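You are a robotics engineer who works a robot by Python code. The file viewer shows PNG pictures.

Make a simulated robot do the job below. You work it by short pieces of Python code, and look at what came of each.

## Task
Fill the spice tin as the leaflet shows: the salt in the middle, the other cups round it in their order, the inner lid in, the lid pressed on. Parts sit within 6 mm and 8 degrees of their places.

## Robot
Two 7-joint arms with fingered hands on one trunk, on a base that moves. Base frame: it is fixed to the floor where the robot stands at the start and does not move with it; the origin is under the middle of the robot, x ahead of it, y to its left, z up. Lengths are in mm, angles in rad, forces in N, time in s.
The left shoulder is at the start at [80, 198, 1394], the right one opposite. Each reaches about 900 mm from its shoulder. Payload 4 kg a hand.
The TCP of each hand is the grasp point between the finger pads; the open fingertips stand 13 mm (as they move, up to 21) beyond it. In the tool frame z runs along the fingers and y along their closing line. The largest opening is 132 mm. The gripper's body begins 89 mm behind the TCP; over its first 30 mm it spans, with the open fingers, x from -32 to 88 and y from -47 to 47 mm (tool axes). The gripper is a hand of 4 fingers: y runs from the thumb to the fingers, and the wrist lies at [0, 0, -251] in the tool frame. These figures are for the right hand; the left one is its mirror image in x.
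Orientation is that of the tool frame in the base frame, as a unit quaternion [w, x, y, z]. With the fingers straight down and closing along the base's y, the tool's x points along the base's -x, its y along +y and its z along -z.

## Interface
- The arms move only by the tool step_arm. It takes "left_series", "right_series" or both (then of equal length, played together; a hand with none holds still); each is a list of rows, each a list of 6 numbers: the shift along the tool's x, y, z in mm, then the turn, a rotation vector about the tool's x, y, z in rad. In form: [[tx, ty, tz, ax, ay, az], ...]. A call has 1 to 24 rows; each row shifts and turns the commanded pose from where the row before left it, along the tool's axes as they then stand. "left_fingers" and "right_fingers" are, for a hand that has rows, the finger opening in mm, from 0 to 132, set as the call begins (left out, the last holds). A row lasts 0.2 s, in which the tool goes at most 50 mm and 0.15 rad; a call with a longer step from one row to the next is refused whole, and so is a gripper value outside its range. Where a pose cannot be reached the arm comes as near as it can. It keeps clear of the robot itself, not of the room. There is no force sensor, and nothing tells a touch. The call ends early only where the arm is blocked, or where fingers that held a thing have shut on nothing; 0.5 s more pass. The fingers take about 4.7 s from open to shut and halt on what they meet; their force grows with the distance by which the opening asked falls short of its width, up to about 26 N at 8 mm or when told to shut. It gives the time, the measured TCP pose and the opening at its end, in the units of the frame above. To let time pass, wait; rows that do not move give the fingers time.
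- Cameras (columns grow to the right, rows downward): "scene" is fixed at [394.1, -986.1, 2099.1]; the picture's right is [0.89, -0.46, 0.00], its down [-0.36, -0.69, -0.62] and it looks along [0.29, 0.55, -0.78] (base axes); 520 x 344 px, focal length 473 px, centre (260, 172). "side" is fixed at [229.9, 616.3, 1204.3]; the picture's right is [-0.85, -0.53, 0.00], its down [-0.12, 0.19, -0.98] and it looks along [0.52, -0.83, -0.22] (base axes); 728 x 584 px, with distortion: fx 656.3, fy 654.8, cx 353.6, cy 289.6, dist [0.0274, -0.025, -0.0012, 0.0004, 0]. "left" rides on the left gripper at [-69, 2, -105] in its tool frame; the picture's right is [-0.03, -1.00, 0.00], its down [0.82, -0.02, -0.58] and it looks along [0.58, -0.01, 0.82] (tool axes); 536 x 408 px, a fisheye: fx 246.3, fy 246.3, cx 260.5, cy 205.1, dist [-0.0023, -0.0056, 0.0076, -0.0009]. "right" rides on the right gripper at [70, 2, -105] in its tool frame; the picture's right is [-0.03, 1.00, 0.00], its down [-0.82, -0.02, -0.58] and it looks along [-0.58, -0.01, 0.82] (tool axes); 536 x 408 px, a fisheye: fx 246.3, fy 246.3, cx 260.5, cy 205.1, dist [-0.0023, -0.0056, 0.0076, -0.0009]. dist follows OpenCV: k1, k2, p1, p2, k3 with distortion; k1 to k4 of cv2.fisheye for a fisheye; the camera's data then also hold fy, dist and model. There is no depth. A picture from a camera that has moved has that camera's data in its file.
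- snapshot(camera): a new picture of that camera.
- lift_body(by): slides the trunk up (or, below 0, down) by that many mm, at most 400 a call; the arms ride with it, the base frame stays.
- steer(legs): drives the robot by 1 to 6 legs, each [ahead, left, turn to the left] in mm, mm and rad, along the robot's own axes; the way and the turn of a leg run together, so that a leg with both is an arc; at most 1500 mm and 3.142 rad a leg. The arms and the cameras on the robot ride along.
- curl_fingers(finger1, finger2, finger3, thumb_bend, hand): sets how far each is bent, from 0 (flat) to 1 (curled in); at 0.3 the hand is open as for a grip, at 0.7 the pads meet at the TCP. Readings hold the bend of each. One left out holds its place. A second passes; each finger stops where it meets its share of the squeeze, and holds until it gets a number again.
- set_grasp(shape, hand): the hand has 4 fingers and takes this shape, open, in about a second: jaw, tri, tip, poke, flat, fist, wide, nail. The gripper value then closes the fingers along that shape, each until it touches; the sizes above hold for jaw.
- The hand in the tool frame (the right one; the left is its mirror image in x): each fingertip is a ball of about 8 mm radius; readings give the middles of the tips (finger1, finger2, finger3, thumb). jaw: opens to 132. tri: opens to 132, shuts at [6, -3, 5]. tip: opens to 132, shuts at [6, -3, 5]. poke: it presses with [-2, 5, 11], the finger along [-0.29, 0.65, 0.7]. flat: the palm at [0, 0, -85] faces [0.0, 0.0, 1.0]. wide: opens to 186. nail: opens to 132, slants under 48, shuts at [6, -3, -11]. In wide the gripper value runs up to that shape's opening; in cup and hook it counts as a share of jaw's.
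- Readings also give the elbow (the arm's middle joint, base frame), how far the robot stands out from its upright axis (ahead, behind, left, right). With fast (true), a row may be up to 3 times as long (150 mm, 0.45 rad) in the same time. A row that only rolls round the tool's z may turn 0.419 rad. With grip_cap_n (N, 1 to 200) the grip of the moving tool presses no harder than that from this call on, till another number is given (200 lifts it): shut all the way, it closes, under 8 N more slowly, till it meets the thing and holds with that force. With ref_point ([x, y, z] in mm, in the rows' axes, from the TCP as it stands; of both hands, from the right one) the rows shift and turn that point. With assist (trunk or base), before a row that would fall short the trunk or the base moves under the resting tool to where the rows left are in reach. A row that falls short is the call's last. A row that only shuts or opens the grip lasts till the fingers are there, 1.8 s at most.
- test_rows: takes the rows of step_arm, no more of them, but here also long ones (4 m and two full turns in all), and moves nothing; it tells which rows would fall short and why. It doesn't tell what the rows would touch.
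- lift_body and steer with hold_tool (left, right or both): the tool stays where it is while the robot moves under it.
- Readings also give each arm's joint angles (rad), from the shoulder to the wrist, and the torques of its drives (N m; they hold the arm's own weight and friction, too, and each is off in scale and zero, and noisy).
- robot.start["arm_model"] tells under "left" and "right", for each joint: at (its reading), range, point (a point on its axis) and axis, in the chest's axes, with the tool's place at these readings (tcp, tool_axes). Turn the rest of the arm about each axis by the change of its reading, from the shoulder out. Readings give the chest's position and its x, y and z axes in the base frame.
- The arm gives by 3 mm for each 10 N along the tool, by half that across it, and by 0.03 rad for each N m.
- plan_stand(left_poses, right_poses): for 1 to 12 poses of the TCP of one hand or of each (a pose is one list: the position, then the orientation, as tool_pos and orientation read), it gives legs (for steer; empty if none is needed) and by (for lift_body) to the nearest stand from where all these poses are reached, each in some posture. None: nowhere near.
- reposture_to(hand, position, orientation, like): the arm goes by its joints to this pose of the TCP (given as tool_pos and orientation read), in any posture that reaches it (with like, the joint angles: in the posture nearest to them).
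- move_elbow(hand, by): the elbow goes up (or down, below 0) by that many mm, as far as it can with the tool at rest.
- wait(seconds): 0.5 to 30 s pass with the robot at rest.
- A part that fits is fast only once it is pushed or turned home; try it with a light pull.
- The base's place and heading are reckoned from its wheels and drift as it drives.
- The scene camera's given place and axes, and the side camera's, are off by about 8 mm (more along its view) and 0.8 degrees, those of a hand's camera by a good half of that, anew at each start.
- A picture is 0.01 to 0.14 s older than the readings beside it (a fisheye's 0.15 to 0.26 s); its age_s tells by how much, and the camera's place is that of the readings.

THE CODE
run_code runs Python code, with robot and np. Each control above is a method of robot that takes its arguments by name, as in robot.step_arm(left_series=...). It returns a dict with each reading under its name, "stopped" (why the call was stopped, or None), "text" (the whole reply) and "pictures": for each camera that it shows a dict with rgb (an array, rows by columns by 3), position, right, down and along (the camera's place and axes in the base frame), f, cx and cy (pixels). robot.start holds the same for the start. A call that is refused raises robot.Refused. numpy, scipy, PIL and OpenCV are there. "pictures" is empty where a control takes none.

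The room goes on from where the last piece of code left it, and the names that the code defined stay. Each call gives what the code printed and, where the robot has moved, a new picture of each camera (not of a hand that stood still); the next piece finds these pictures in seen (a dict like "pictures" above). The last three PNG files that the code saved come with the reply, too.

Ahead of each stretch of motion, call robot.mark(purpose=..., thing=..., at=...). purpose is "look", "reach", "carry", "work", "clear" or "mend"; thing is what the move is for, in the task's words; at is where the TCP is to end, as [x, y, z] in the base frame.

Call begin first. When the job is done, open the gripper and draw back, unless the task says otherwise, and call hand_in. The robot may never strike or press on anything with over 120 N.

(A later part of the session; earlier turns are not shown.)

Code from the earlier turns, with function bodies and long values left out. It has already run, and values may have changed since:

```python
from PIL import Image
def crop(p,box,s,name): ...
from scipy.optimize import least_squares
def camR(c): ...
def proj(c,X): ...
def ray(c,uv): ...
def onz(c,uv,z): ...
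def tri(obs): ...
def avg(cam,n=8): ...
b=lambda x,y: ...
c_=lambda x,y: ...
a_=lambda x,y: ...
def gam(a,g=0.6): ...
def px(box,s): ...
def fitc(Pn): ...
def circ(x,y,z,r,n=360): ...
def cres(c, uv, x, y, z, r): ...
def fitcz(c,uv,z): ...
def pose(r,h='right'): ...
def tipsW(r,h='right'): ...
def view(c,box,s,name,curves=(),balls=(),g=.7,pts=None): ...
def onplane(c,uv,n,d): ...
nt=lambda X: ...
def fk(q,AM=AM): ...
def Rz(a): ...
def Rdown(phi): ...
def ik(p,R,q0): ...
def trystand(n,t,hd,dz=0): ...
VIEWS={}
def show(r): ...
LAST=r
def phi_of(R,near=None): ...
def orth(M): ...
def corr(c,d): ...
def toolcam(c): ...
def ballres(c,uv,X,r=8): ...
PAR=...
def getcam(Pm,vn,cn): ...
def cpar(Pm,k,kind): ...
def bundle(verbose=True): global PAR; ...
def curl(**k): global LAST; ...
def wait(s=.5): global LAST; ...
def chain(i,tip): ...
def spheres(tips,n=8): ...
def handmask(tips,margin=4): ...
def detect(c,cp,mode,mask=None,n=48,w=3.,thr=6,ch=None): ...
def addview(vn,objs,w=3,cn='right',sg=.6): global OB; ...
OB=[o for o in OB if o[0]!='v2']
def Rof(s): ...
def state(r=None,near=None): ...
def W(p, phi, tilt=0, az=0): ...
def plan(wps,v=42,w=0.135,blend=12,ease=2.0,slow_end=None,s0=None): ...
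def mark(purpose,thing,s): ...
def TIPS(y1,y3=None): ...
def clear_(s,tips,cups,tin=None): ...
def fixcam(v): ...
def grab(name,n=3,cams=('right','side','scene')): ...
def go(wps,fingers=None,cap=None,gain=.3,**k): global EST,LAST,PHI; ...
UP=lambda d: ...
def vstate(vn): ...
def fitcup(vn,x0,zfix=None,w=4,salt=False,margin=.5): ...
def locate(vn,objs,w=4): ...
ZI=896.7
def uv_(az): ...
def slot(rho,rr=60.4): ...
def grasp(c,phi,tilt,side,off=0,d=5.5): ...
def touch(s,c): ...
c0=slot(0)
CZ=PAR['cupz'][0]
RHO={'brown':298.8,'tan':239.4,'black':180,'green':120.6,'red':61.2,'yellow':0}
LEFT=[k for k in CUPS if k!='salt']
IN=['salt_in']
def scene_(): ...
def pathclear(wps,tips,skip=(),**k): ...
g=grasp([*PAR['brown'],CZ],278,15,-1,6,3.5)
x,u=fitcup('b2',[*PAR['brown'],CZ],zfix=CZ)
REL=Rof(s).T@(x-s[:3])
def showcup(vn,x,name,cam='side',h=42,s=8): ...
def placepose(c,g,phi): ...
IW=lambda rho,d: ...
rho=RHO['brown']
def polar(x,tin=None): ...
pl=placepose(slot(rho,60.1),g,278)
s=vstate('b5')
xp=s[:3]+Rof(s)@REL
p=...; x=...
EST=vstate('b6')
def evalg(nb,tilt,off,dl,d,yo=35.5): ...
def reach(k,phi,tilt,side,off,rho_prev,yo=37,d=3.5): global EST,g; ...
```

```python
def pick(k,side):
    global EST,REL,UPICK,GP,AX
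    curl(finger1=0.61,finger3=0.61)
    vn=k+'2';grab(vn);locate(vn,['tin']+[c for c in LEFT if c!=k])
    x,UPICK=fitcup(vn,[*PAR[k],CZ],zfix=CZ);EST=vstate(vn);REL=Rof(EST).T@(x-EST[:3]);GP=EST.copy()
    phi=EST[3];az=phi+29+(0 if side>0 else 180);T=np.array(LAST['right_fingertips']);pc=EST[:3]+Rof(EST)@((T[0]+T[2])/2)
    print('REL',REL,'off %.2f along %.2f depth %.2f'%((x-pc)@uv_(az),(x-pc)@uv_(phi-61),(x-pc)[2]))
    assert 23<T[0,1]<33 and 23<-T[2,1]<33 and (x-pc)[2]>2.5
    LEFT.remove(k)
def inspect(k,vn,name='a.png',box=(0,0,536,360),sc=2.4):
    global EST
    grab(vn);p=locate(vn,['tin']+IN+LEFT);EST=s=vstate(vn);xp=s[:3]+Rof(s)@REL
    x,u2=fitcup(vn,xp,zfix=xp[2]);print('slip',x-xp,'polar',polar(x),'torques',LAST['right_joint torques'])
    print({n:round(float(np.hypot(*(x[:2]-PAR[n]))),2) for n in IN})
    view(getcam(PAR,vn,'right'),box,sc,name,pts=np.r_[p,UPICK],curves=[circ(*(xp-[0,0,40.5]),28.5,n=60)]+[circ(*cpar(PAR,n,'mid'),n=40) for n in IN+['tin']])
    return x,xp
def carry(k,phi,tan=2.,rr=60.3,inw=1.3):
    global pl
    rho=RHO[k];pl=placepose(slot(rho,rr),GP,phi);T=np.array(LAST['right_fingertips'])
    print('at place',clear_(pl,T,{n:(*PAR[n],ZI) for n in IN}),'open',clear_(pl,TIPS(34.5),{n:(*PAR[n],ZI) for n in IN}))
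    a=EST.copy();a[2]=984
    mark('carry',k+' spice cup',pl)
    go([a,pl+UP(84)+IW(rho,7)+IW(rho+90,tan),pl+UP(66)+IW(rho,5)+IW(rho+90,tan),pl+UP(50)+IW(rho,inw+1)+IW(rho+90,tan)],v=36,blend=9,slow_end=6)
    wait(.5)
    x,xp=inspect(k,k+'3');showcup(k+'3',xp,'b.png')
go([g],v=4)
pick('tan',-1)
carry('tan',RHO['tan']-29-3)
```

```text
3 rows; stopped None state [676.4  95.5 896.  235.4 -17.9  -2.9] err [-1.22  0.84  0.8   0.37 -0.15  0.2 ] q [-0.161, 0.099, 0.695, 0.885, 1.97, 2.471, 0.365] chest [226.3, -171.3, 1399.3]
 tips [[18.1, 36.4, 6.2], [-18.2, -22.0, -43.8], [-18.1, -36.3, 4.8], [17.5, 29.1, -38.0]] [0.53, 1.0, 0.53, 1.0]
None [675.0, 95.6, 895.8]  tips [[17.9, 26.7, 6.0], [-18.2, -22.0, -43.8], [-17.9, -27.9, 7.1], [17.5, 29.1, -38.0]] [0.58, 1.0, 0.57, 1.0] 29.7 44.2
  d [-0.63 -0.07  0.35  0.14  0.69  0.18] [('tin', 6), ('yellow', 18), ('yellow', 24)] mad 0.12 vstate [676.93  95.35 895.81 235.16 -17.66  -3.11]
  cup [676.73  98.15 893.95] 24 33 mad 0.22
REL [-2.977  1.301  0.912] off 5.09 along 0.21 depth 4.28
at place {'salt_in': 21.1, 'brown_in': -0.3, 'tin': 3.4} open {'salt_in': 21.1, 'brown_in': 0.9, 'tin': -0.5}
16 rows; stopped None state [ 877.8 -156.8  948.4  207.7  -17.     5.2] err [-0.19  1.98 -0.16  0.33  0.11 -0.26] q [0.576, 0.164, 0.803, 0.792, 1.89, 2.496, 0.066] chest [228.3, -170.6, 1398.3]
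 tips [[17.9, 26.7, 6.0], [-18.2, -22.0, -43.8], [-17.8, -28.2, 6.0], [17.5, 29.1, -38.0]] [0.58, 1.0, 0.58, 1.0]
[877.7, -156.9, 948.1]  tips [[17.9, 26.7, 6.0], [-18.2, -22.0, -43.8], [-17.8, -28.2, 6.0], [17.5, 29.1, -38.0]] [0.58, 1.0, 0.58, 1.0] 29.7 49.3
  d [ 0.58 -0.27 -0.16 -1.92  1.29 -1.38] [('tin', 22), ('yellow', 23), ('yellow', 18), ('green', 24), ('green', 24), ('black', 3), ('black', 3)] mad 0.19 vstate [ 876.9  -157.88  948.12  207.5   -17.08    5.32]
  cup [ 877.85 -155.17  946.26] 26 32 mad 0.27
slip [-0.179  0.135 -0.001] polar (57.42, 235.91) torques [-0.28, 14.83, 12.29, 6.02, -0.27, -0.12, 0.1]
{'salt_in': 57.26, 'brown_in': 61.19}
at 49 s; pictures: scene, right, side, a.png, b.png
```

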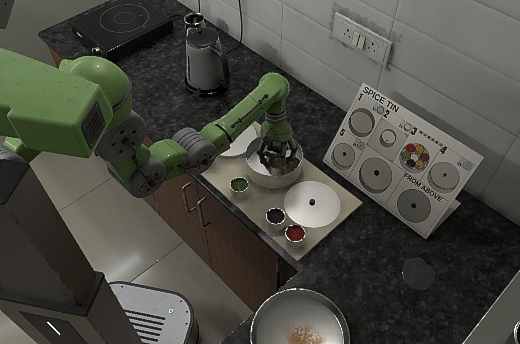

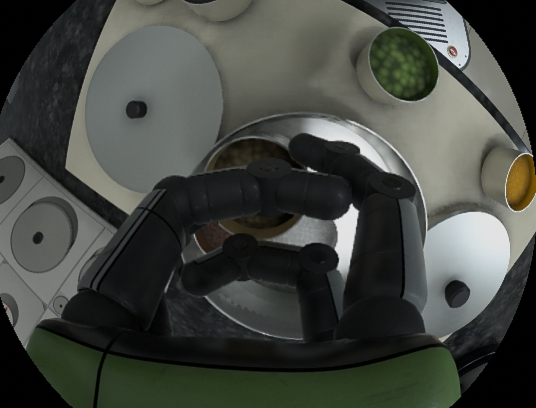

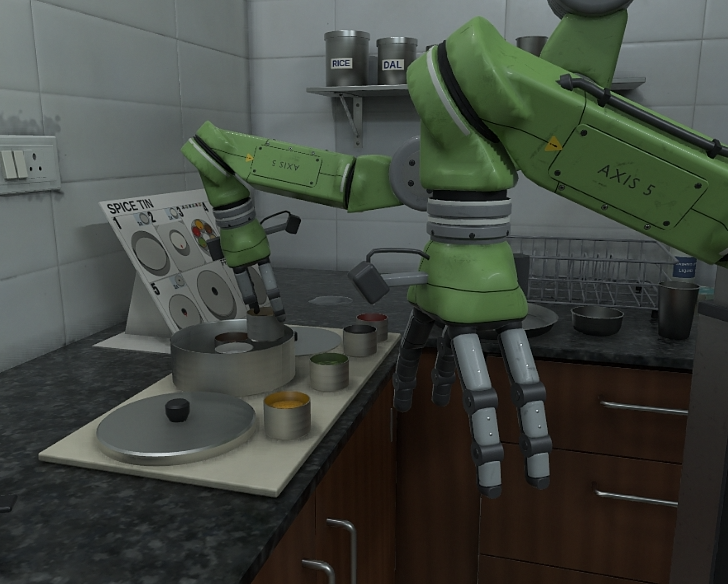

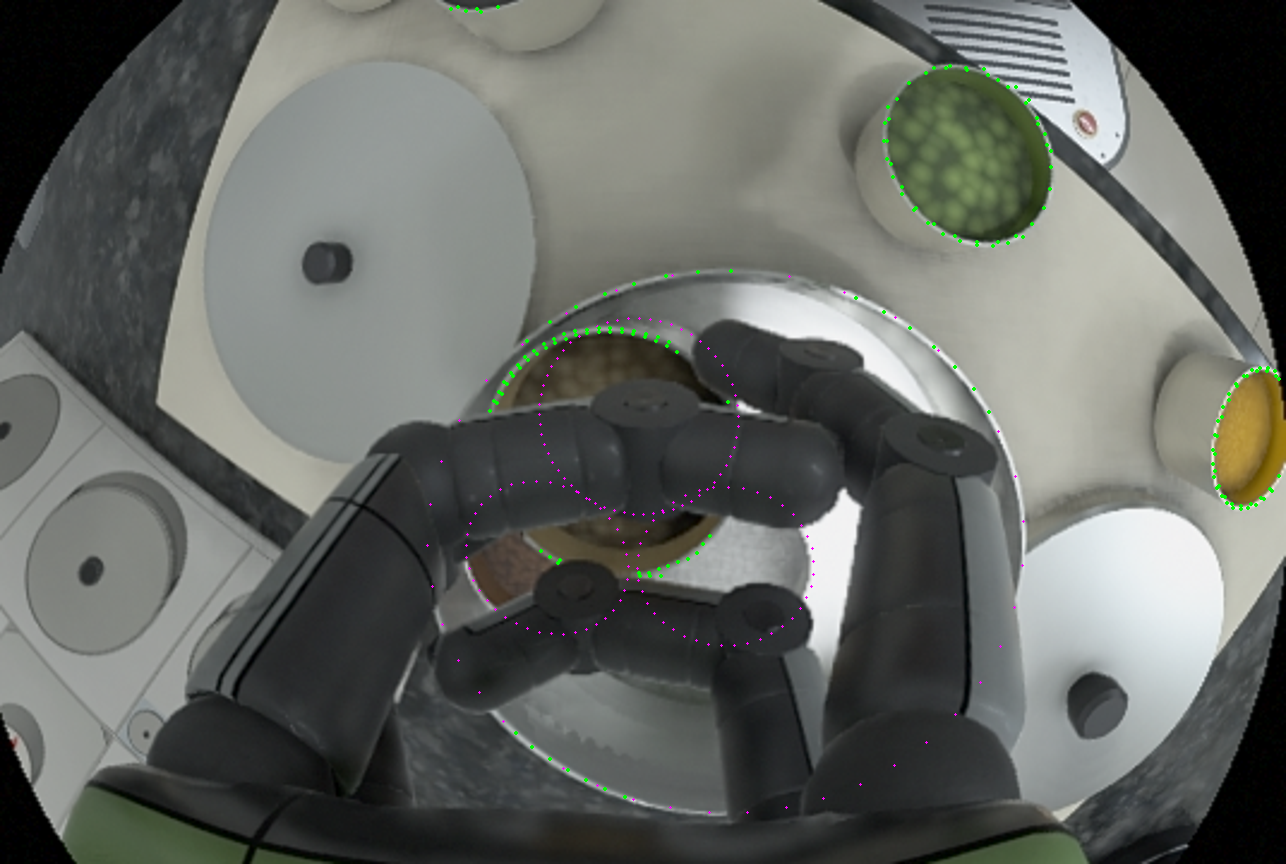

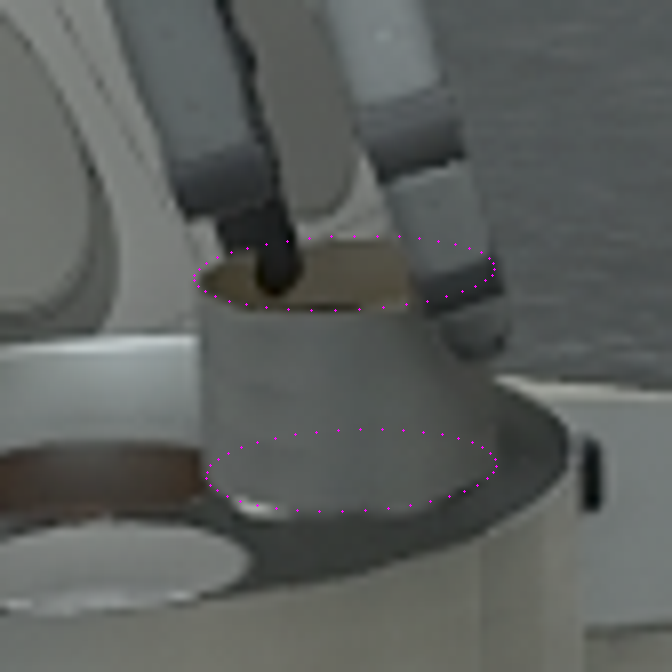

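```python
def lower(k,rr=60.1,tan=1.3):
    global pl
    rho=RHO[k];pl=placepose(slot(rho,rr),GP,pl[3])
    go([pl+UP(45)+IW(rho+90,tan),pl+UP(20)+IW(rho+90,tan),pl+UP(-.3)],v=11,blend=1.5,slow_end=2.5,ease=4)
    wait(.5)
    x,xp=inspect(k,k+'4','a.png',(100,60,460,340),3.2)
    return abs(x[2]-ZI)<1.5 and np.linalg.norm(x-xp)<1
def release(k,f1,f3):
    global EST
    mark('clear',k+' spice cup',pl+UP(56))
    curl(finger1=f1,finger3=f3)
    vn=k+'5';grab(vn);p=locate(vn,['tin']+IN+LEFT);EST=vstate(vn);x,u2=fitcup(vn,EST[:3]+Rof(EST)@REL,zfix=ZI);print(polar(x))
    PAR[k+'_in']=x[:2].copy();IN.append(k+'_in')
    view(getcam(PAR,vn,'right'),(100,60,460,340),3.2,'b.png',pts=np.r_[p,u2],curves=[circ(*cpar(PAR,n,'mid'),n=40) for n in IN+['tin']])
if lower('tan'): release('tan',.52,.545)
```

```text
9 rows; stopped None state [ 879.7 -161.8  898.   207.1  -16.9    5.5] err [ 0.3  -0.48 -0.26 -0.29  0.2  -0.02] q [0.586, 0.234, 0.602, 0.822, 2.032, 2.313, 0.225] chest [227.8, -170.7, 1398.4]
 tips [[17.9, 26.7, 6.0], [-18.2, -22.0, -43.8], [-17.8, -28.2, 6.0], [17.5, 29.1, -38.0]] [0.58, 1.0, 0.58, 1.0]
[879.7, -161.8, 898.0]  tips [[17.9, 26.7, 6.0], [-18.2, -22.0, -43.8], [-17.8, -28.2, 6.0], [17.5, 29.1, -38.0]] [0.58, 1.0, 0.58, 1.0] 29.7 51.8
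  d [ 0.15 -0.3  -0.1  -3.58  0.04  0.26] [('tin', 23), ('salt_in', 6), ('brown_in', 4), ('brown_in', 4), ('green', 23), ('green', 24)] mad 0.17 vstate [ 878.92 -161.89  898.73  207.05  -17.06    5.61]
  cup [ 880.01 -159.21  896.86] 29 24 mad 0.29
slip [-0.059  0.109 -0.003] polar (60.69, 239.03) torques [-0.2, 13.79, 10.68, 5.32, -0.07, -0.08, 0.09]
{'salt_in': 60.53, 'brown_in': 60.01}
None [879.4, -161.5, 897.0]  tips [[18.3, 37.5, 7.1], [-18.2, -22.0, -43.8], [-17.8, -29.1, 7.3], [17.5, 29.1, -38.0]] [0.52, 1.0, 0.57, 1.0] 30.7 53.1
  d [ 0.41 -0.13 -0.13 -1.09 -1.01  0.27] [('tin', 3), ('salt_in', 4), ('green', 26), ('green', 24)] mad 0.18 vstate [ 878.88 -162.04  897.27  207.21  -17.02    5.69]
  cup [ 881.01 -160.25  896.7 ] 13 13 mad 0.50
(61.44, 240.18)
at 53 s; pictures: scene, right, side, a.png, b.png
```

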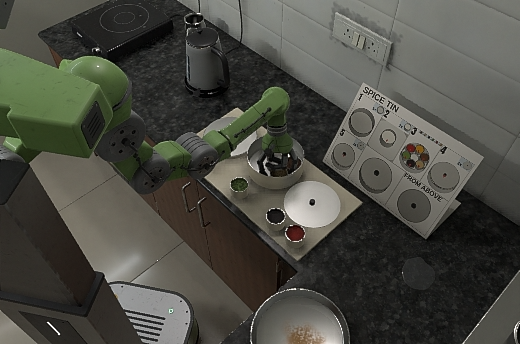

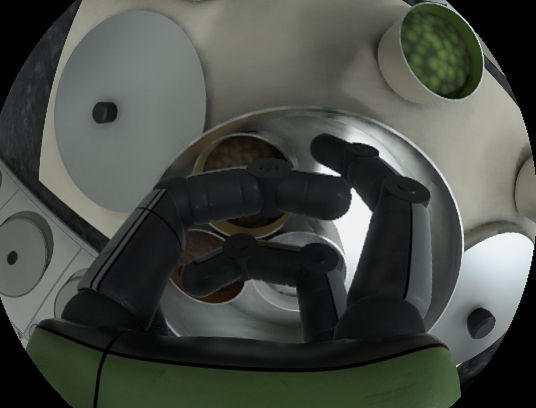

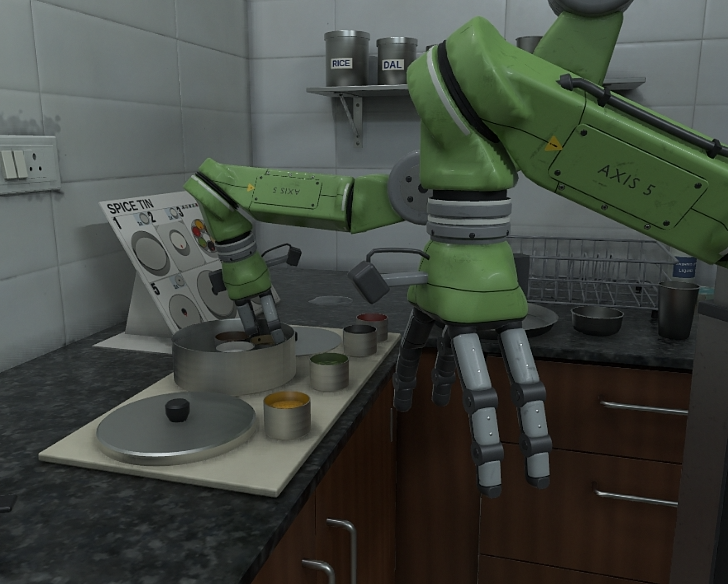

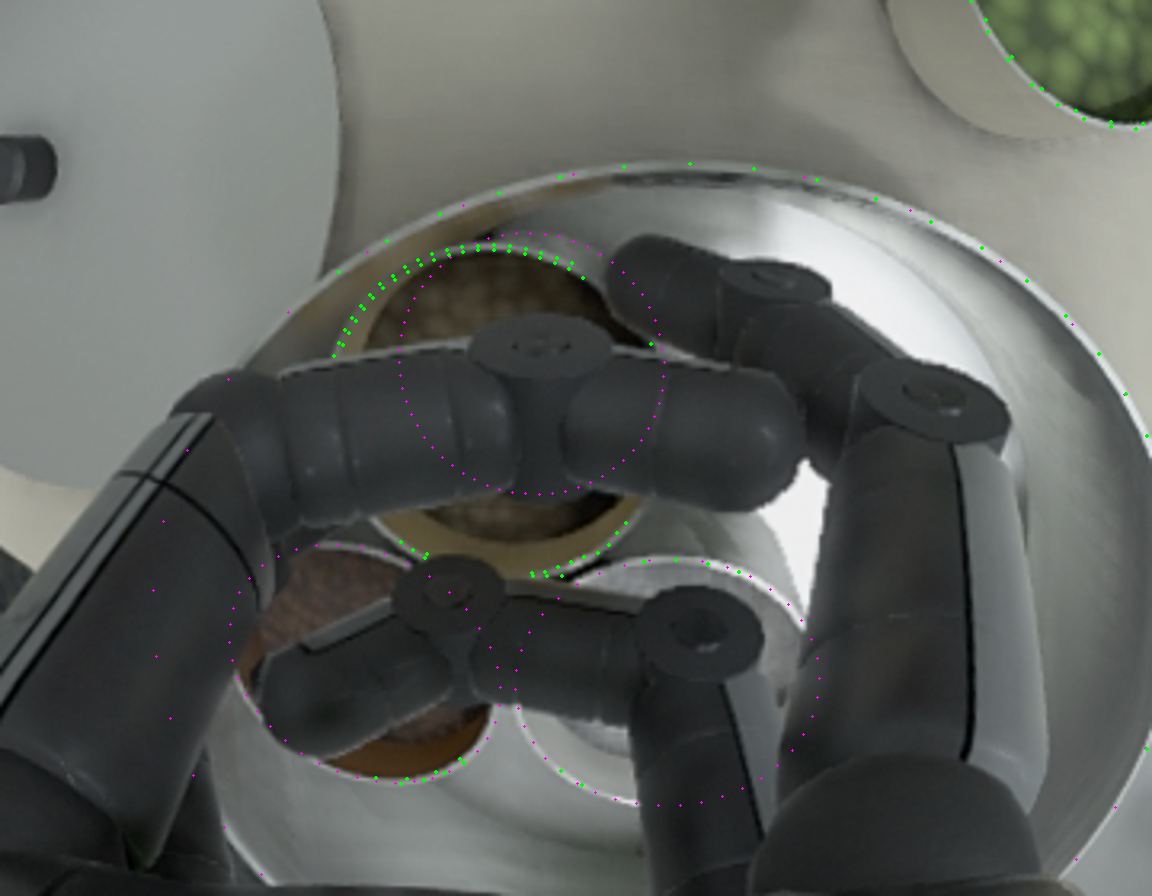

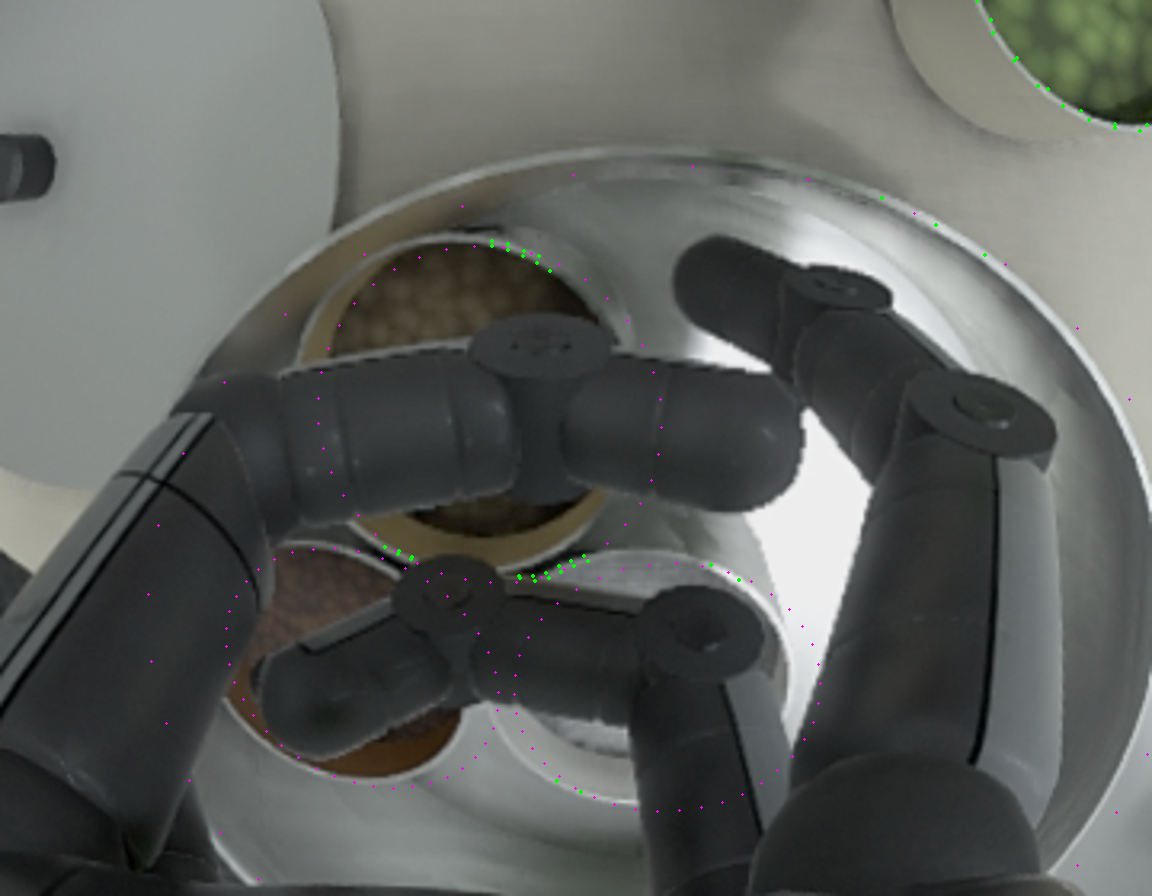

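```python
wait(1.0)
grab('tan6');p=locate('tan6',LEFT)
OB=[o for o in OB if o[0]!='tan5']
def fitxy(vn,k,x0=None,w=14,z=None):
    c=getcam(PAR,vn,'right');m=handmask(VIEWS[vn]['r']['right_fingertips'],1.5);cp=np.array(cpar(PAR,k,'mid'))
    if x0 is not None: cp[:2]=x0
    for ww in(w,3,2):
        u=detect(c,cp,'mid',m,n=144 if k=='tin' else 72,w=ww,thr=7)
        if len(u)<4: return None,u
        s=least_squares(lambda p:np.r_[cres(c,u,*p,*cp[2:]),(p-cp[:2])*.1],cp[:2],loss='cauchy',f_scale=.5);cp[:2]=s.x
    return cp[:2].copy(),u
R_=Rof(vstate('tan6'));sh=(R_@[1,-4.7,0])[:2]
U=[]
for k,x0 in(('tin',PAR['tin']),('salt_in',PAR['salt_in']),('brown_in',PAR['brown_in']),('tan_in',np.array([880.01,-159.21]))):
    x,u=fitxy('tan6',k,x0+sh,4);U.append(u);print(k,x,x-x0,len(u))
view(getcam(PAR,'tan6','right'),(100,60,500,340),3,'a.png',pts=np.vstack(U))
ims=[]
for cam,box in(('side',(200,290,310,380)),('scene',(240,140,310,197))):
    row=[np.array(Image.fromarray(gam(VIEWS[vn][cam]['rgb'],.6)).crop(box).resize((616,504),Image.BICUBIC)) for vn in('tan4','tan5','tan6')];ims.append(np.hstack(row))
Image.fromarray(np.vstack(ims)).save('b.png')
```

```text
[879.0, -161.0, 897.0]  tips [[17.6, 37.8, 6.4], [-18.2, -22.0, -43.8], [-17.4, -33.9, 6.0], [17.5, 29.1, -38.0]] [0.52, 1.0, 0.54, 1.0] 29.6 54.1
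  d [-0.25 -0.01 -0.06 -0.41 -0.01  0.19] [('green', 25), ('green', 24)] mad 0.19 vstate [ 879.21 -161.99  897.44  207.18  -17.03    5.64]
tin [ 897.908 -105.479] [ 2.223 -4.894] 47
salt_in [ 898.028 -105.327] [ 2.528 -4.627] 23
brown_in [ 942.225 -147.509] [ 4.315 -4.06 ] 27
tan_in [ 878.724 -161.872] [-1.286 -2.662] 38
at 54 s; pictures: scene, side, a.png, b.png
```

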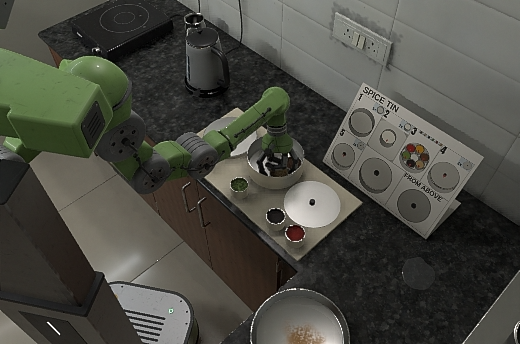

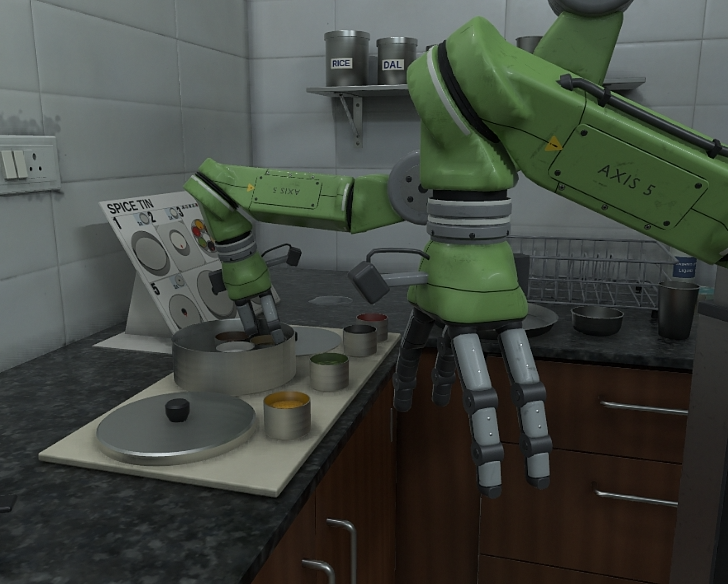

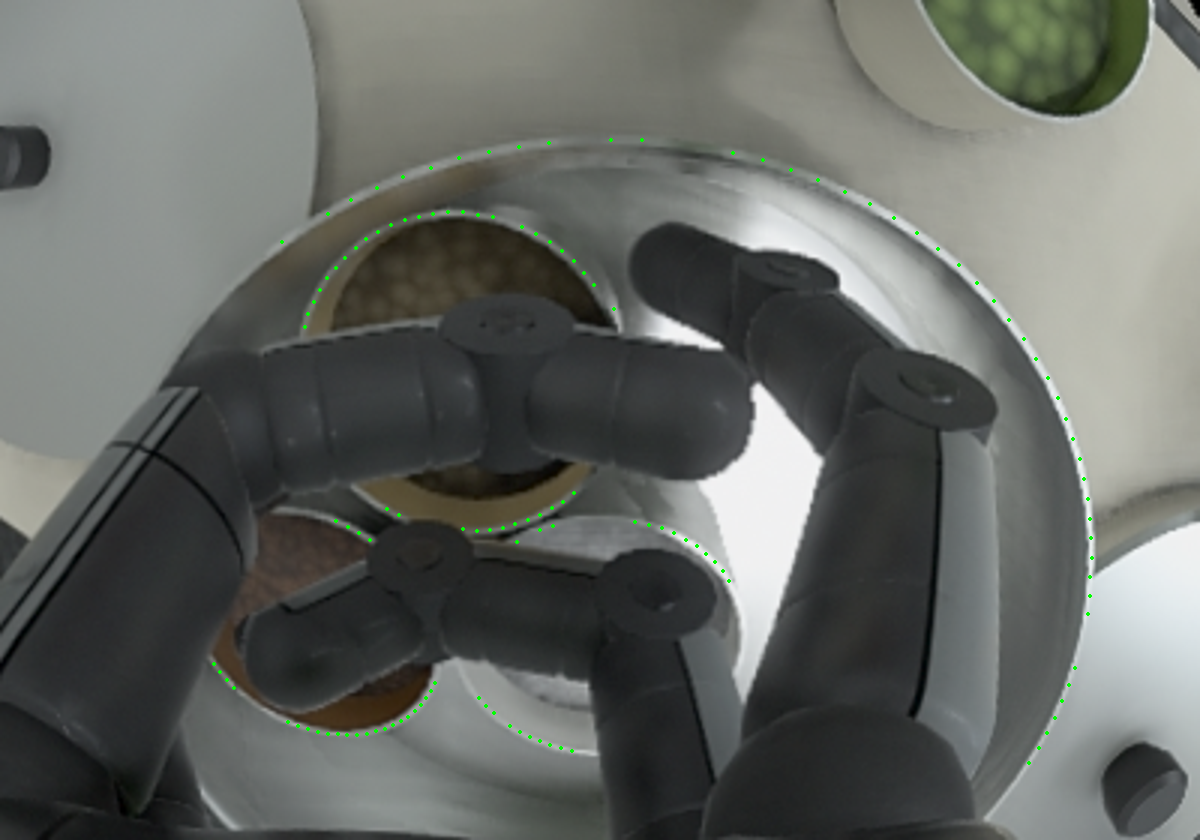

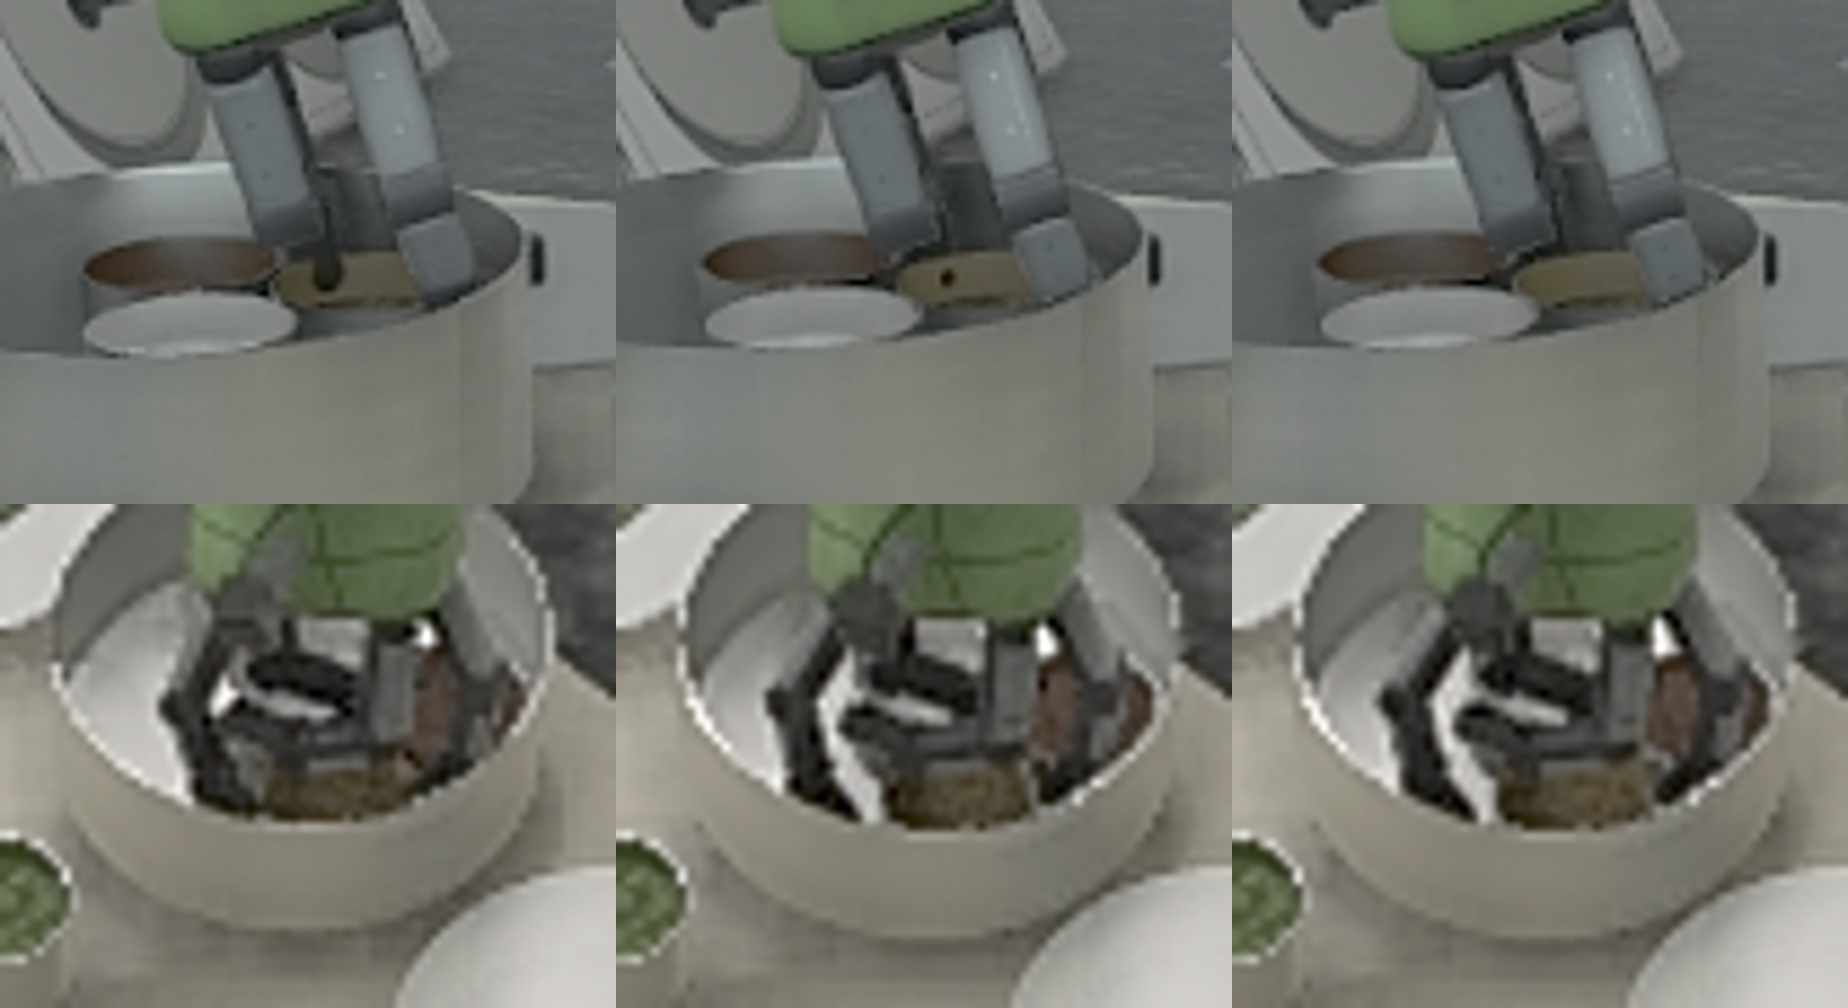

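```python
NEW={}
for k,x0 in(('tin',[897.9,-105.5]),('salt_in',[898,-105.3]),('brown_in',[942.2,-147.5]),('tan_in',[878.7,-161.9])): NEW[k]=fitxy('tan6',k,x0,2)[0]
PAR_OLD={k:v.copy() for k,v in PAR.items()};OB_OLD=list(OB)
PAR.update(NEW);print({k:polar(PAR[k]) for k in IN})
def survey(vn,name='a.png',box=(100,60,500,340),sc=3,w=4,update=True):
    U=[];N={}
    for k in ['tin']+IN:
        x,u=fitxy(vn,k,None,w);U.append(u)
        if x is not None:
            print(' ',k,x.round(2),(x-PAR[k]).round(2),len(u));
            if len(u)>=14: N[k]=x
    if update: PAR.update(N)
    print({k:polar(N.get(k,PAR[k]),N.get('tin',PAR['tin'])) for k in IN})
    view(getcam(PAR,vn,'right'),box,sc,name,pts=np.vstack(U),curves=[circ(*cpar(PAR,n,'mid'),n=40) for n in IN+['tin']])
EST=vstate('tan6');t_=EST+[1.8,-3.9,0,0,0,0]
mark('mend','tan spice cup',t_)
go([t_],v=2.5)
wait(.5);grab('tan7');locate('tan7',LEFT+['tin']);EST=vstate('tan7');print(EST-t_)
survey('tan7');print(touch(EST,np.r_[PAR['tan_in'],ZI]),clear_(EST,LAST['right_fingertips'],scene_()))
```

```text
{'salt_in': (0.2, 37.3), 'brown_in': (61.08, 300.52), 'tan_in': (59.57, 235.21)}
4 rows; stopped None state [ 880.1 -163.2  896.8  207.4  -17.     5.6] err [-0.91  2.69 -0.64  0.18  0.05 -0.01] q [0.595, 0.243, 0.597, 0.815, 2.033, 2.306, 0.216] chest [227.5, -172.3, 1397.8]
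 tips [[17.6, 37.8, 6.4], [-18.2, -22.0, -43.8], [-17.9, -34.6, 4.2], [17.5, 29.1, -38.0]] [0.52, 1.0, 0.54, 1.0]
[881.4, -165.3, 898.3]  tips [[17.6, 37.8, 6.4], [-18.2, -22.0, -43.8], [-17.8, -37.6, 7.4], [17.5, 29.1, -38.0]] [0.52, 1.0, 0.52, 1.0] 29.6 55.8
  d [ 0.18 -0.29  0.13 -0.04 -0.03  0.54] [('green', 25), ('green', 24), ('tin', 5)] mad 0.19 vstate [ 880.97 -165.56  898.5   207.27  -17.04    5.62]
[-0.04   0.334  1.055  0.085 -0.015 -0.016]
  tin [ 899.67 -109.14] [ 1.75 -3.66] 43
  salt_in [ 899.83 -109.18] [ 1.79 -3.86] 22
  brown_in [ 944.38 -150.73] [ 2.15 -3.22] 28
  tan_in [ 880.89 -165.58] [ 2.17 -3.71] 36
{'salt_in': (0.16, 330.55), 'brown_in': (61.06, 301.07), 'tan_in': (59.48, 235.6)}
[32.81162021497711, 32.689307374644706] {'yellow': 158.7, 'green': 52.5, 'black': 118.2, 'red': 176.3, 'salt_in': 20.4, 'brown_in': 1.7, 'tan_in': 4.3, 'tin': 2.6}
at 56 s; pictures: scene, right, side, a.png
```

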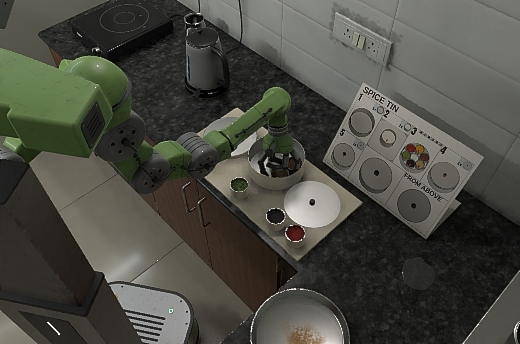

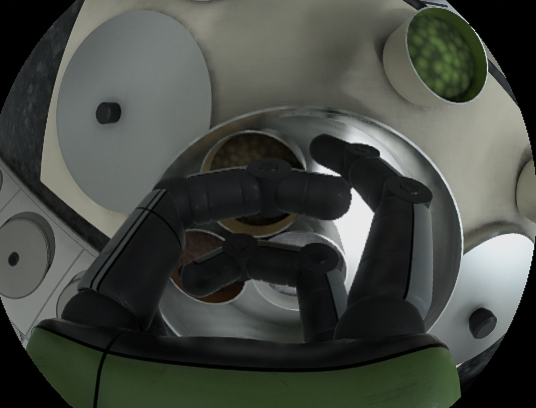

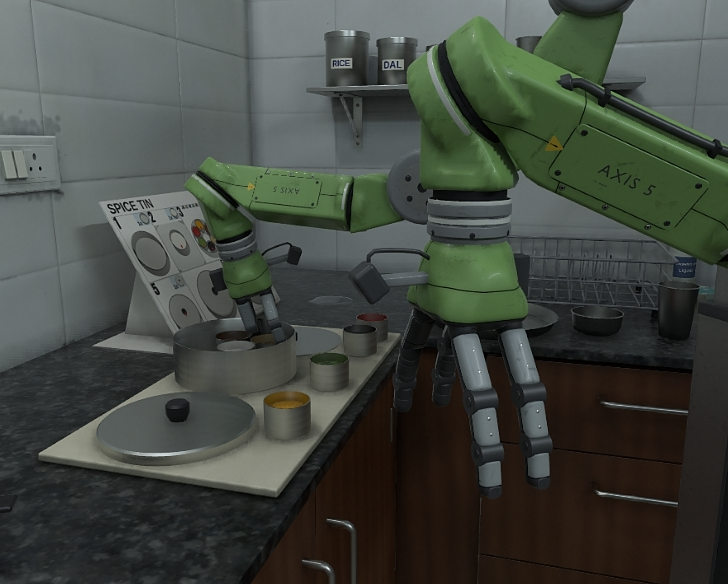

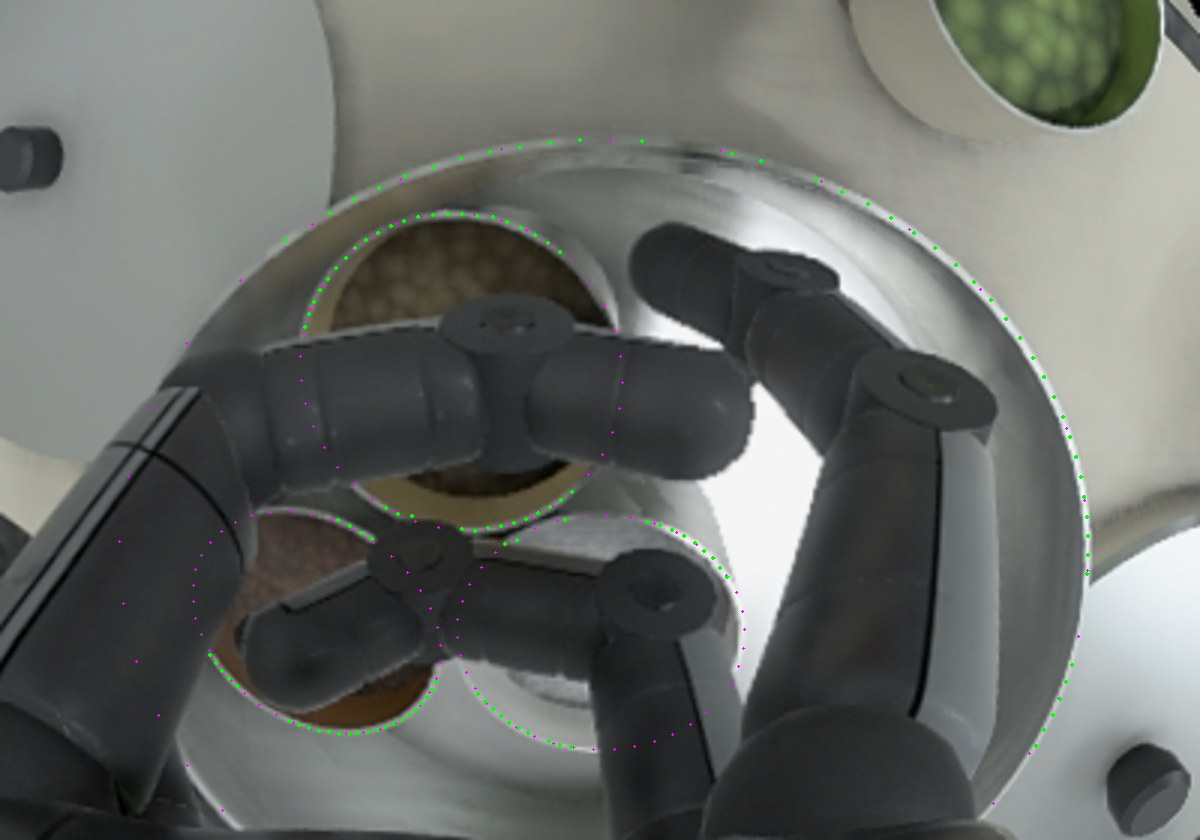

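```python
ims=[]
for i in range(3):
    wait(.5);v=grab('w%d'%i,2)
for cam,box in(('side',(200,290,310,380)),('scene',(250,145,305,190))):
    row=[np.array(Image.fromarray(gam(VIEWS[vn][cam]['rgb'],.5)).crop(box).resize((495,405),Image.BICUBIC)) for vn in('tan7','w0','w1','w2')];ims.append(np.hstack(row))
Image.fromarray(np.vstack(ims)).save('b.png')
locate('w2',LEFT);survey('w2')
```

```text
[881.6, -165.7, 898.0]  tips [[17.6, 37.8, 6.4], [-18.2, -22.0, -43.8], [-17.4, -33.0, 4.8], [17.5, 29.1, -38.0]] [0.52, 1.0, 0.55, 1.0] 29.6 56.3
[881.5, -165.6, 898.0]  tips [[17.6, 37.8, 6.4], [-18.2, -22.0, -43.8], [-18.5, -33.9, 5.4], [17.5, 29.1, -38.0]] [0.52, 1.0, 0.54, 1.0] 29.6 56.8
[881.5, -165.5, 898.0]  tips [[17.6, 37.8, 6.4], [-18.2, -22.0, -43.8], [-18.5, -33.9, 5.4], [17.5, 29.1, -38.0]] [0.52, 1.0, 0.54, 1.0] 29.6 57.3
  d [-0.14  0.   -0.04 -0.38 -0.16  0.07] [('green', 25), ('green', 24)] mad 0.18 vstate [ 881.34 -165.86  898.42  207.2   -17.01    5.68]
  tin [ 899.71 -109.15] [ 0.04 -0.01] 45
  salt_in [ 899.71 -109.19] [-0.12 -0.01] 23
  brown_in [ 943.98 -150.79] [-0.4  -0.06] 27
  tan_in [ 880.93 -165.59] [ 0.03 -0.02] 37
{'salt_in': (0.04, 248.85), 'brown_in': (60.78, 300.76), 'tan_in': (59.49, 235.59)}
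at 57 s; pictures: scene, side, b.png, a.png
```

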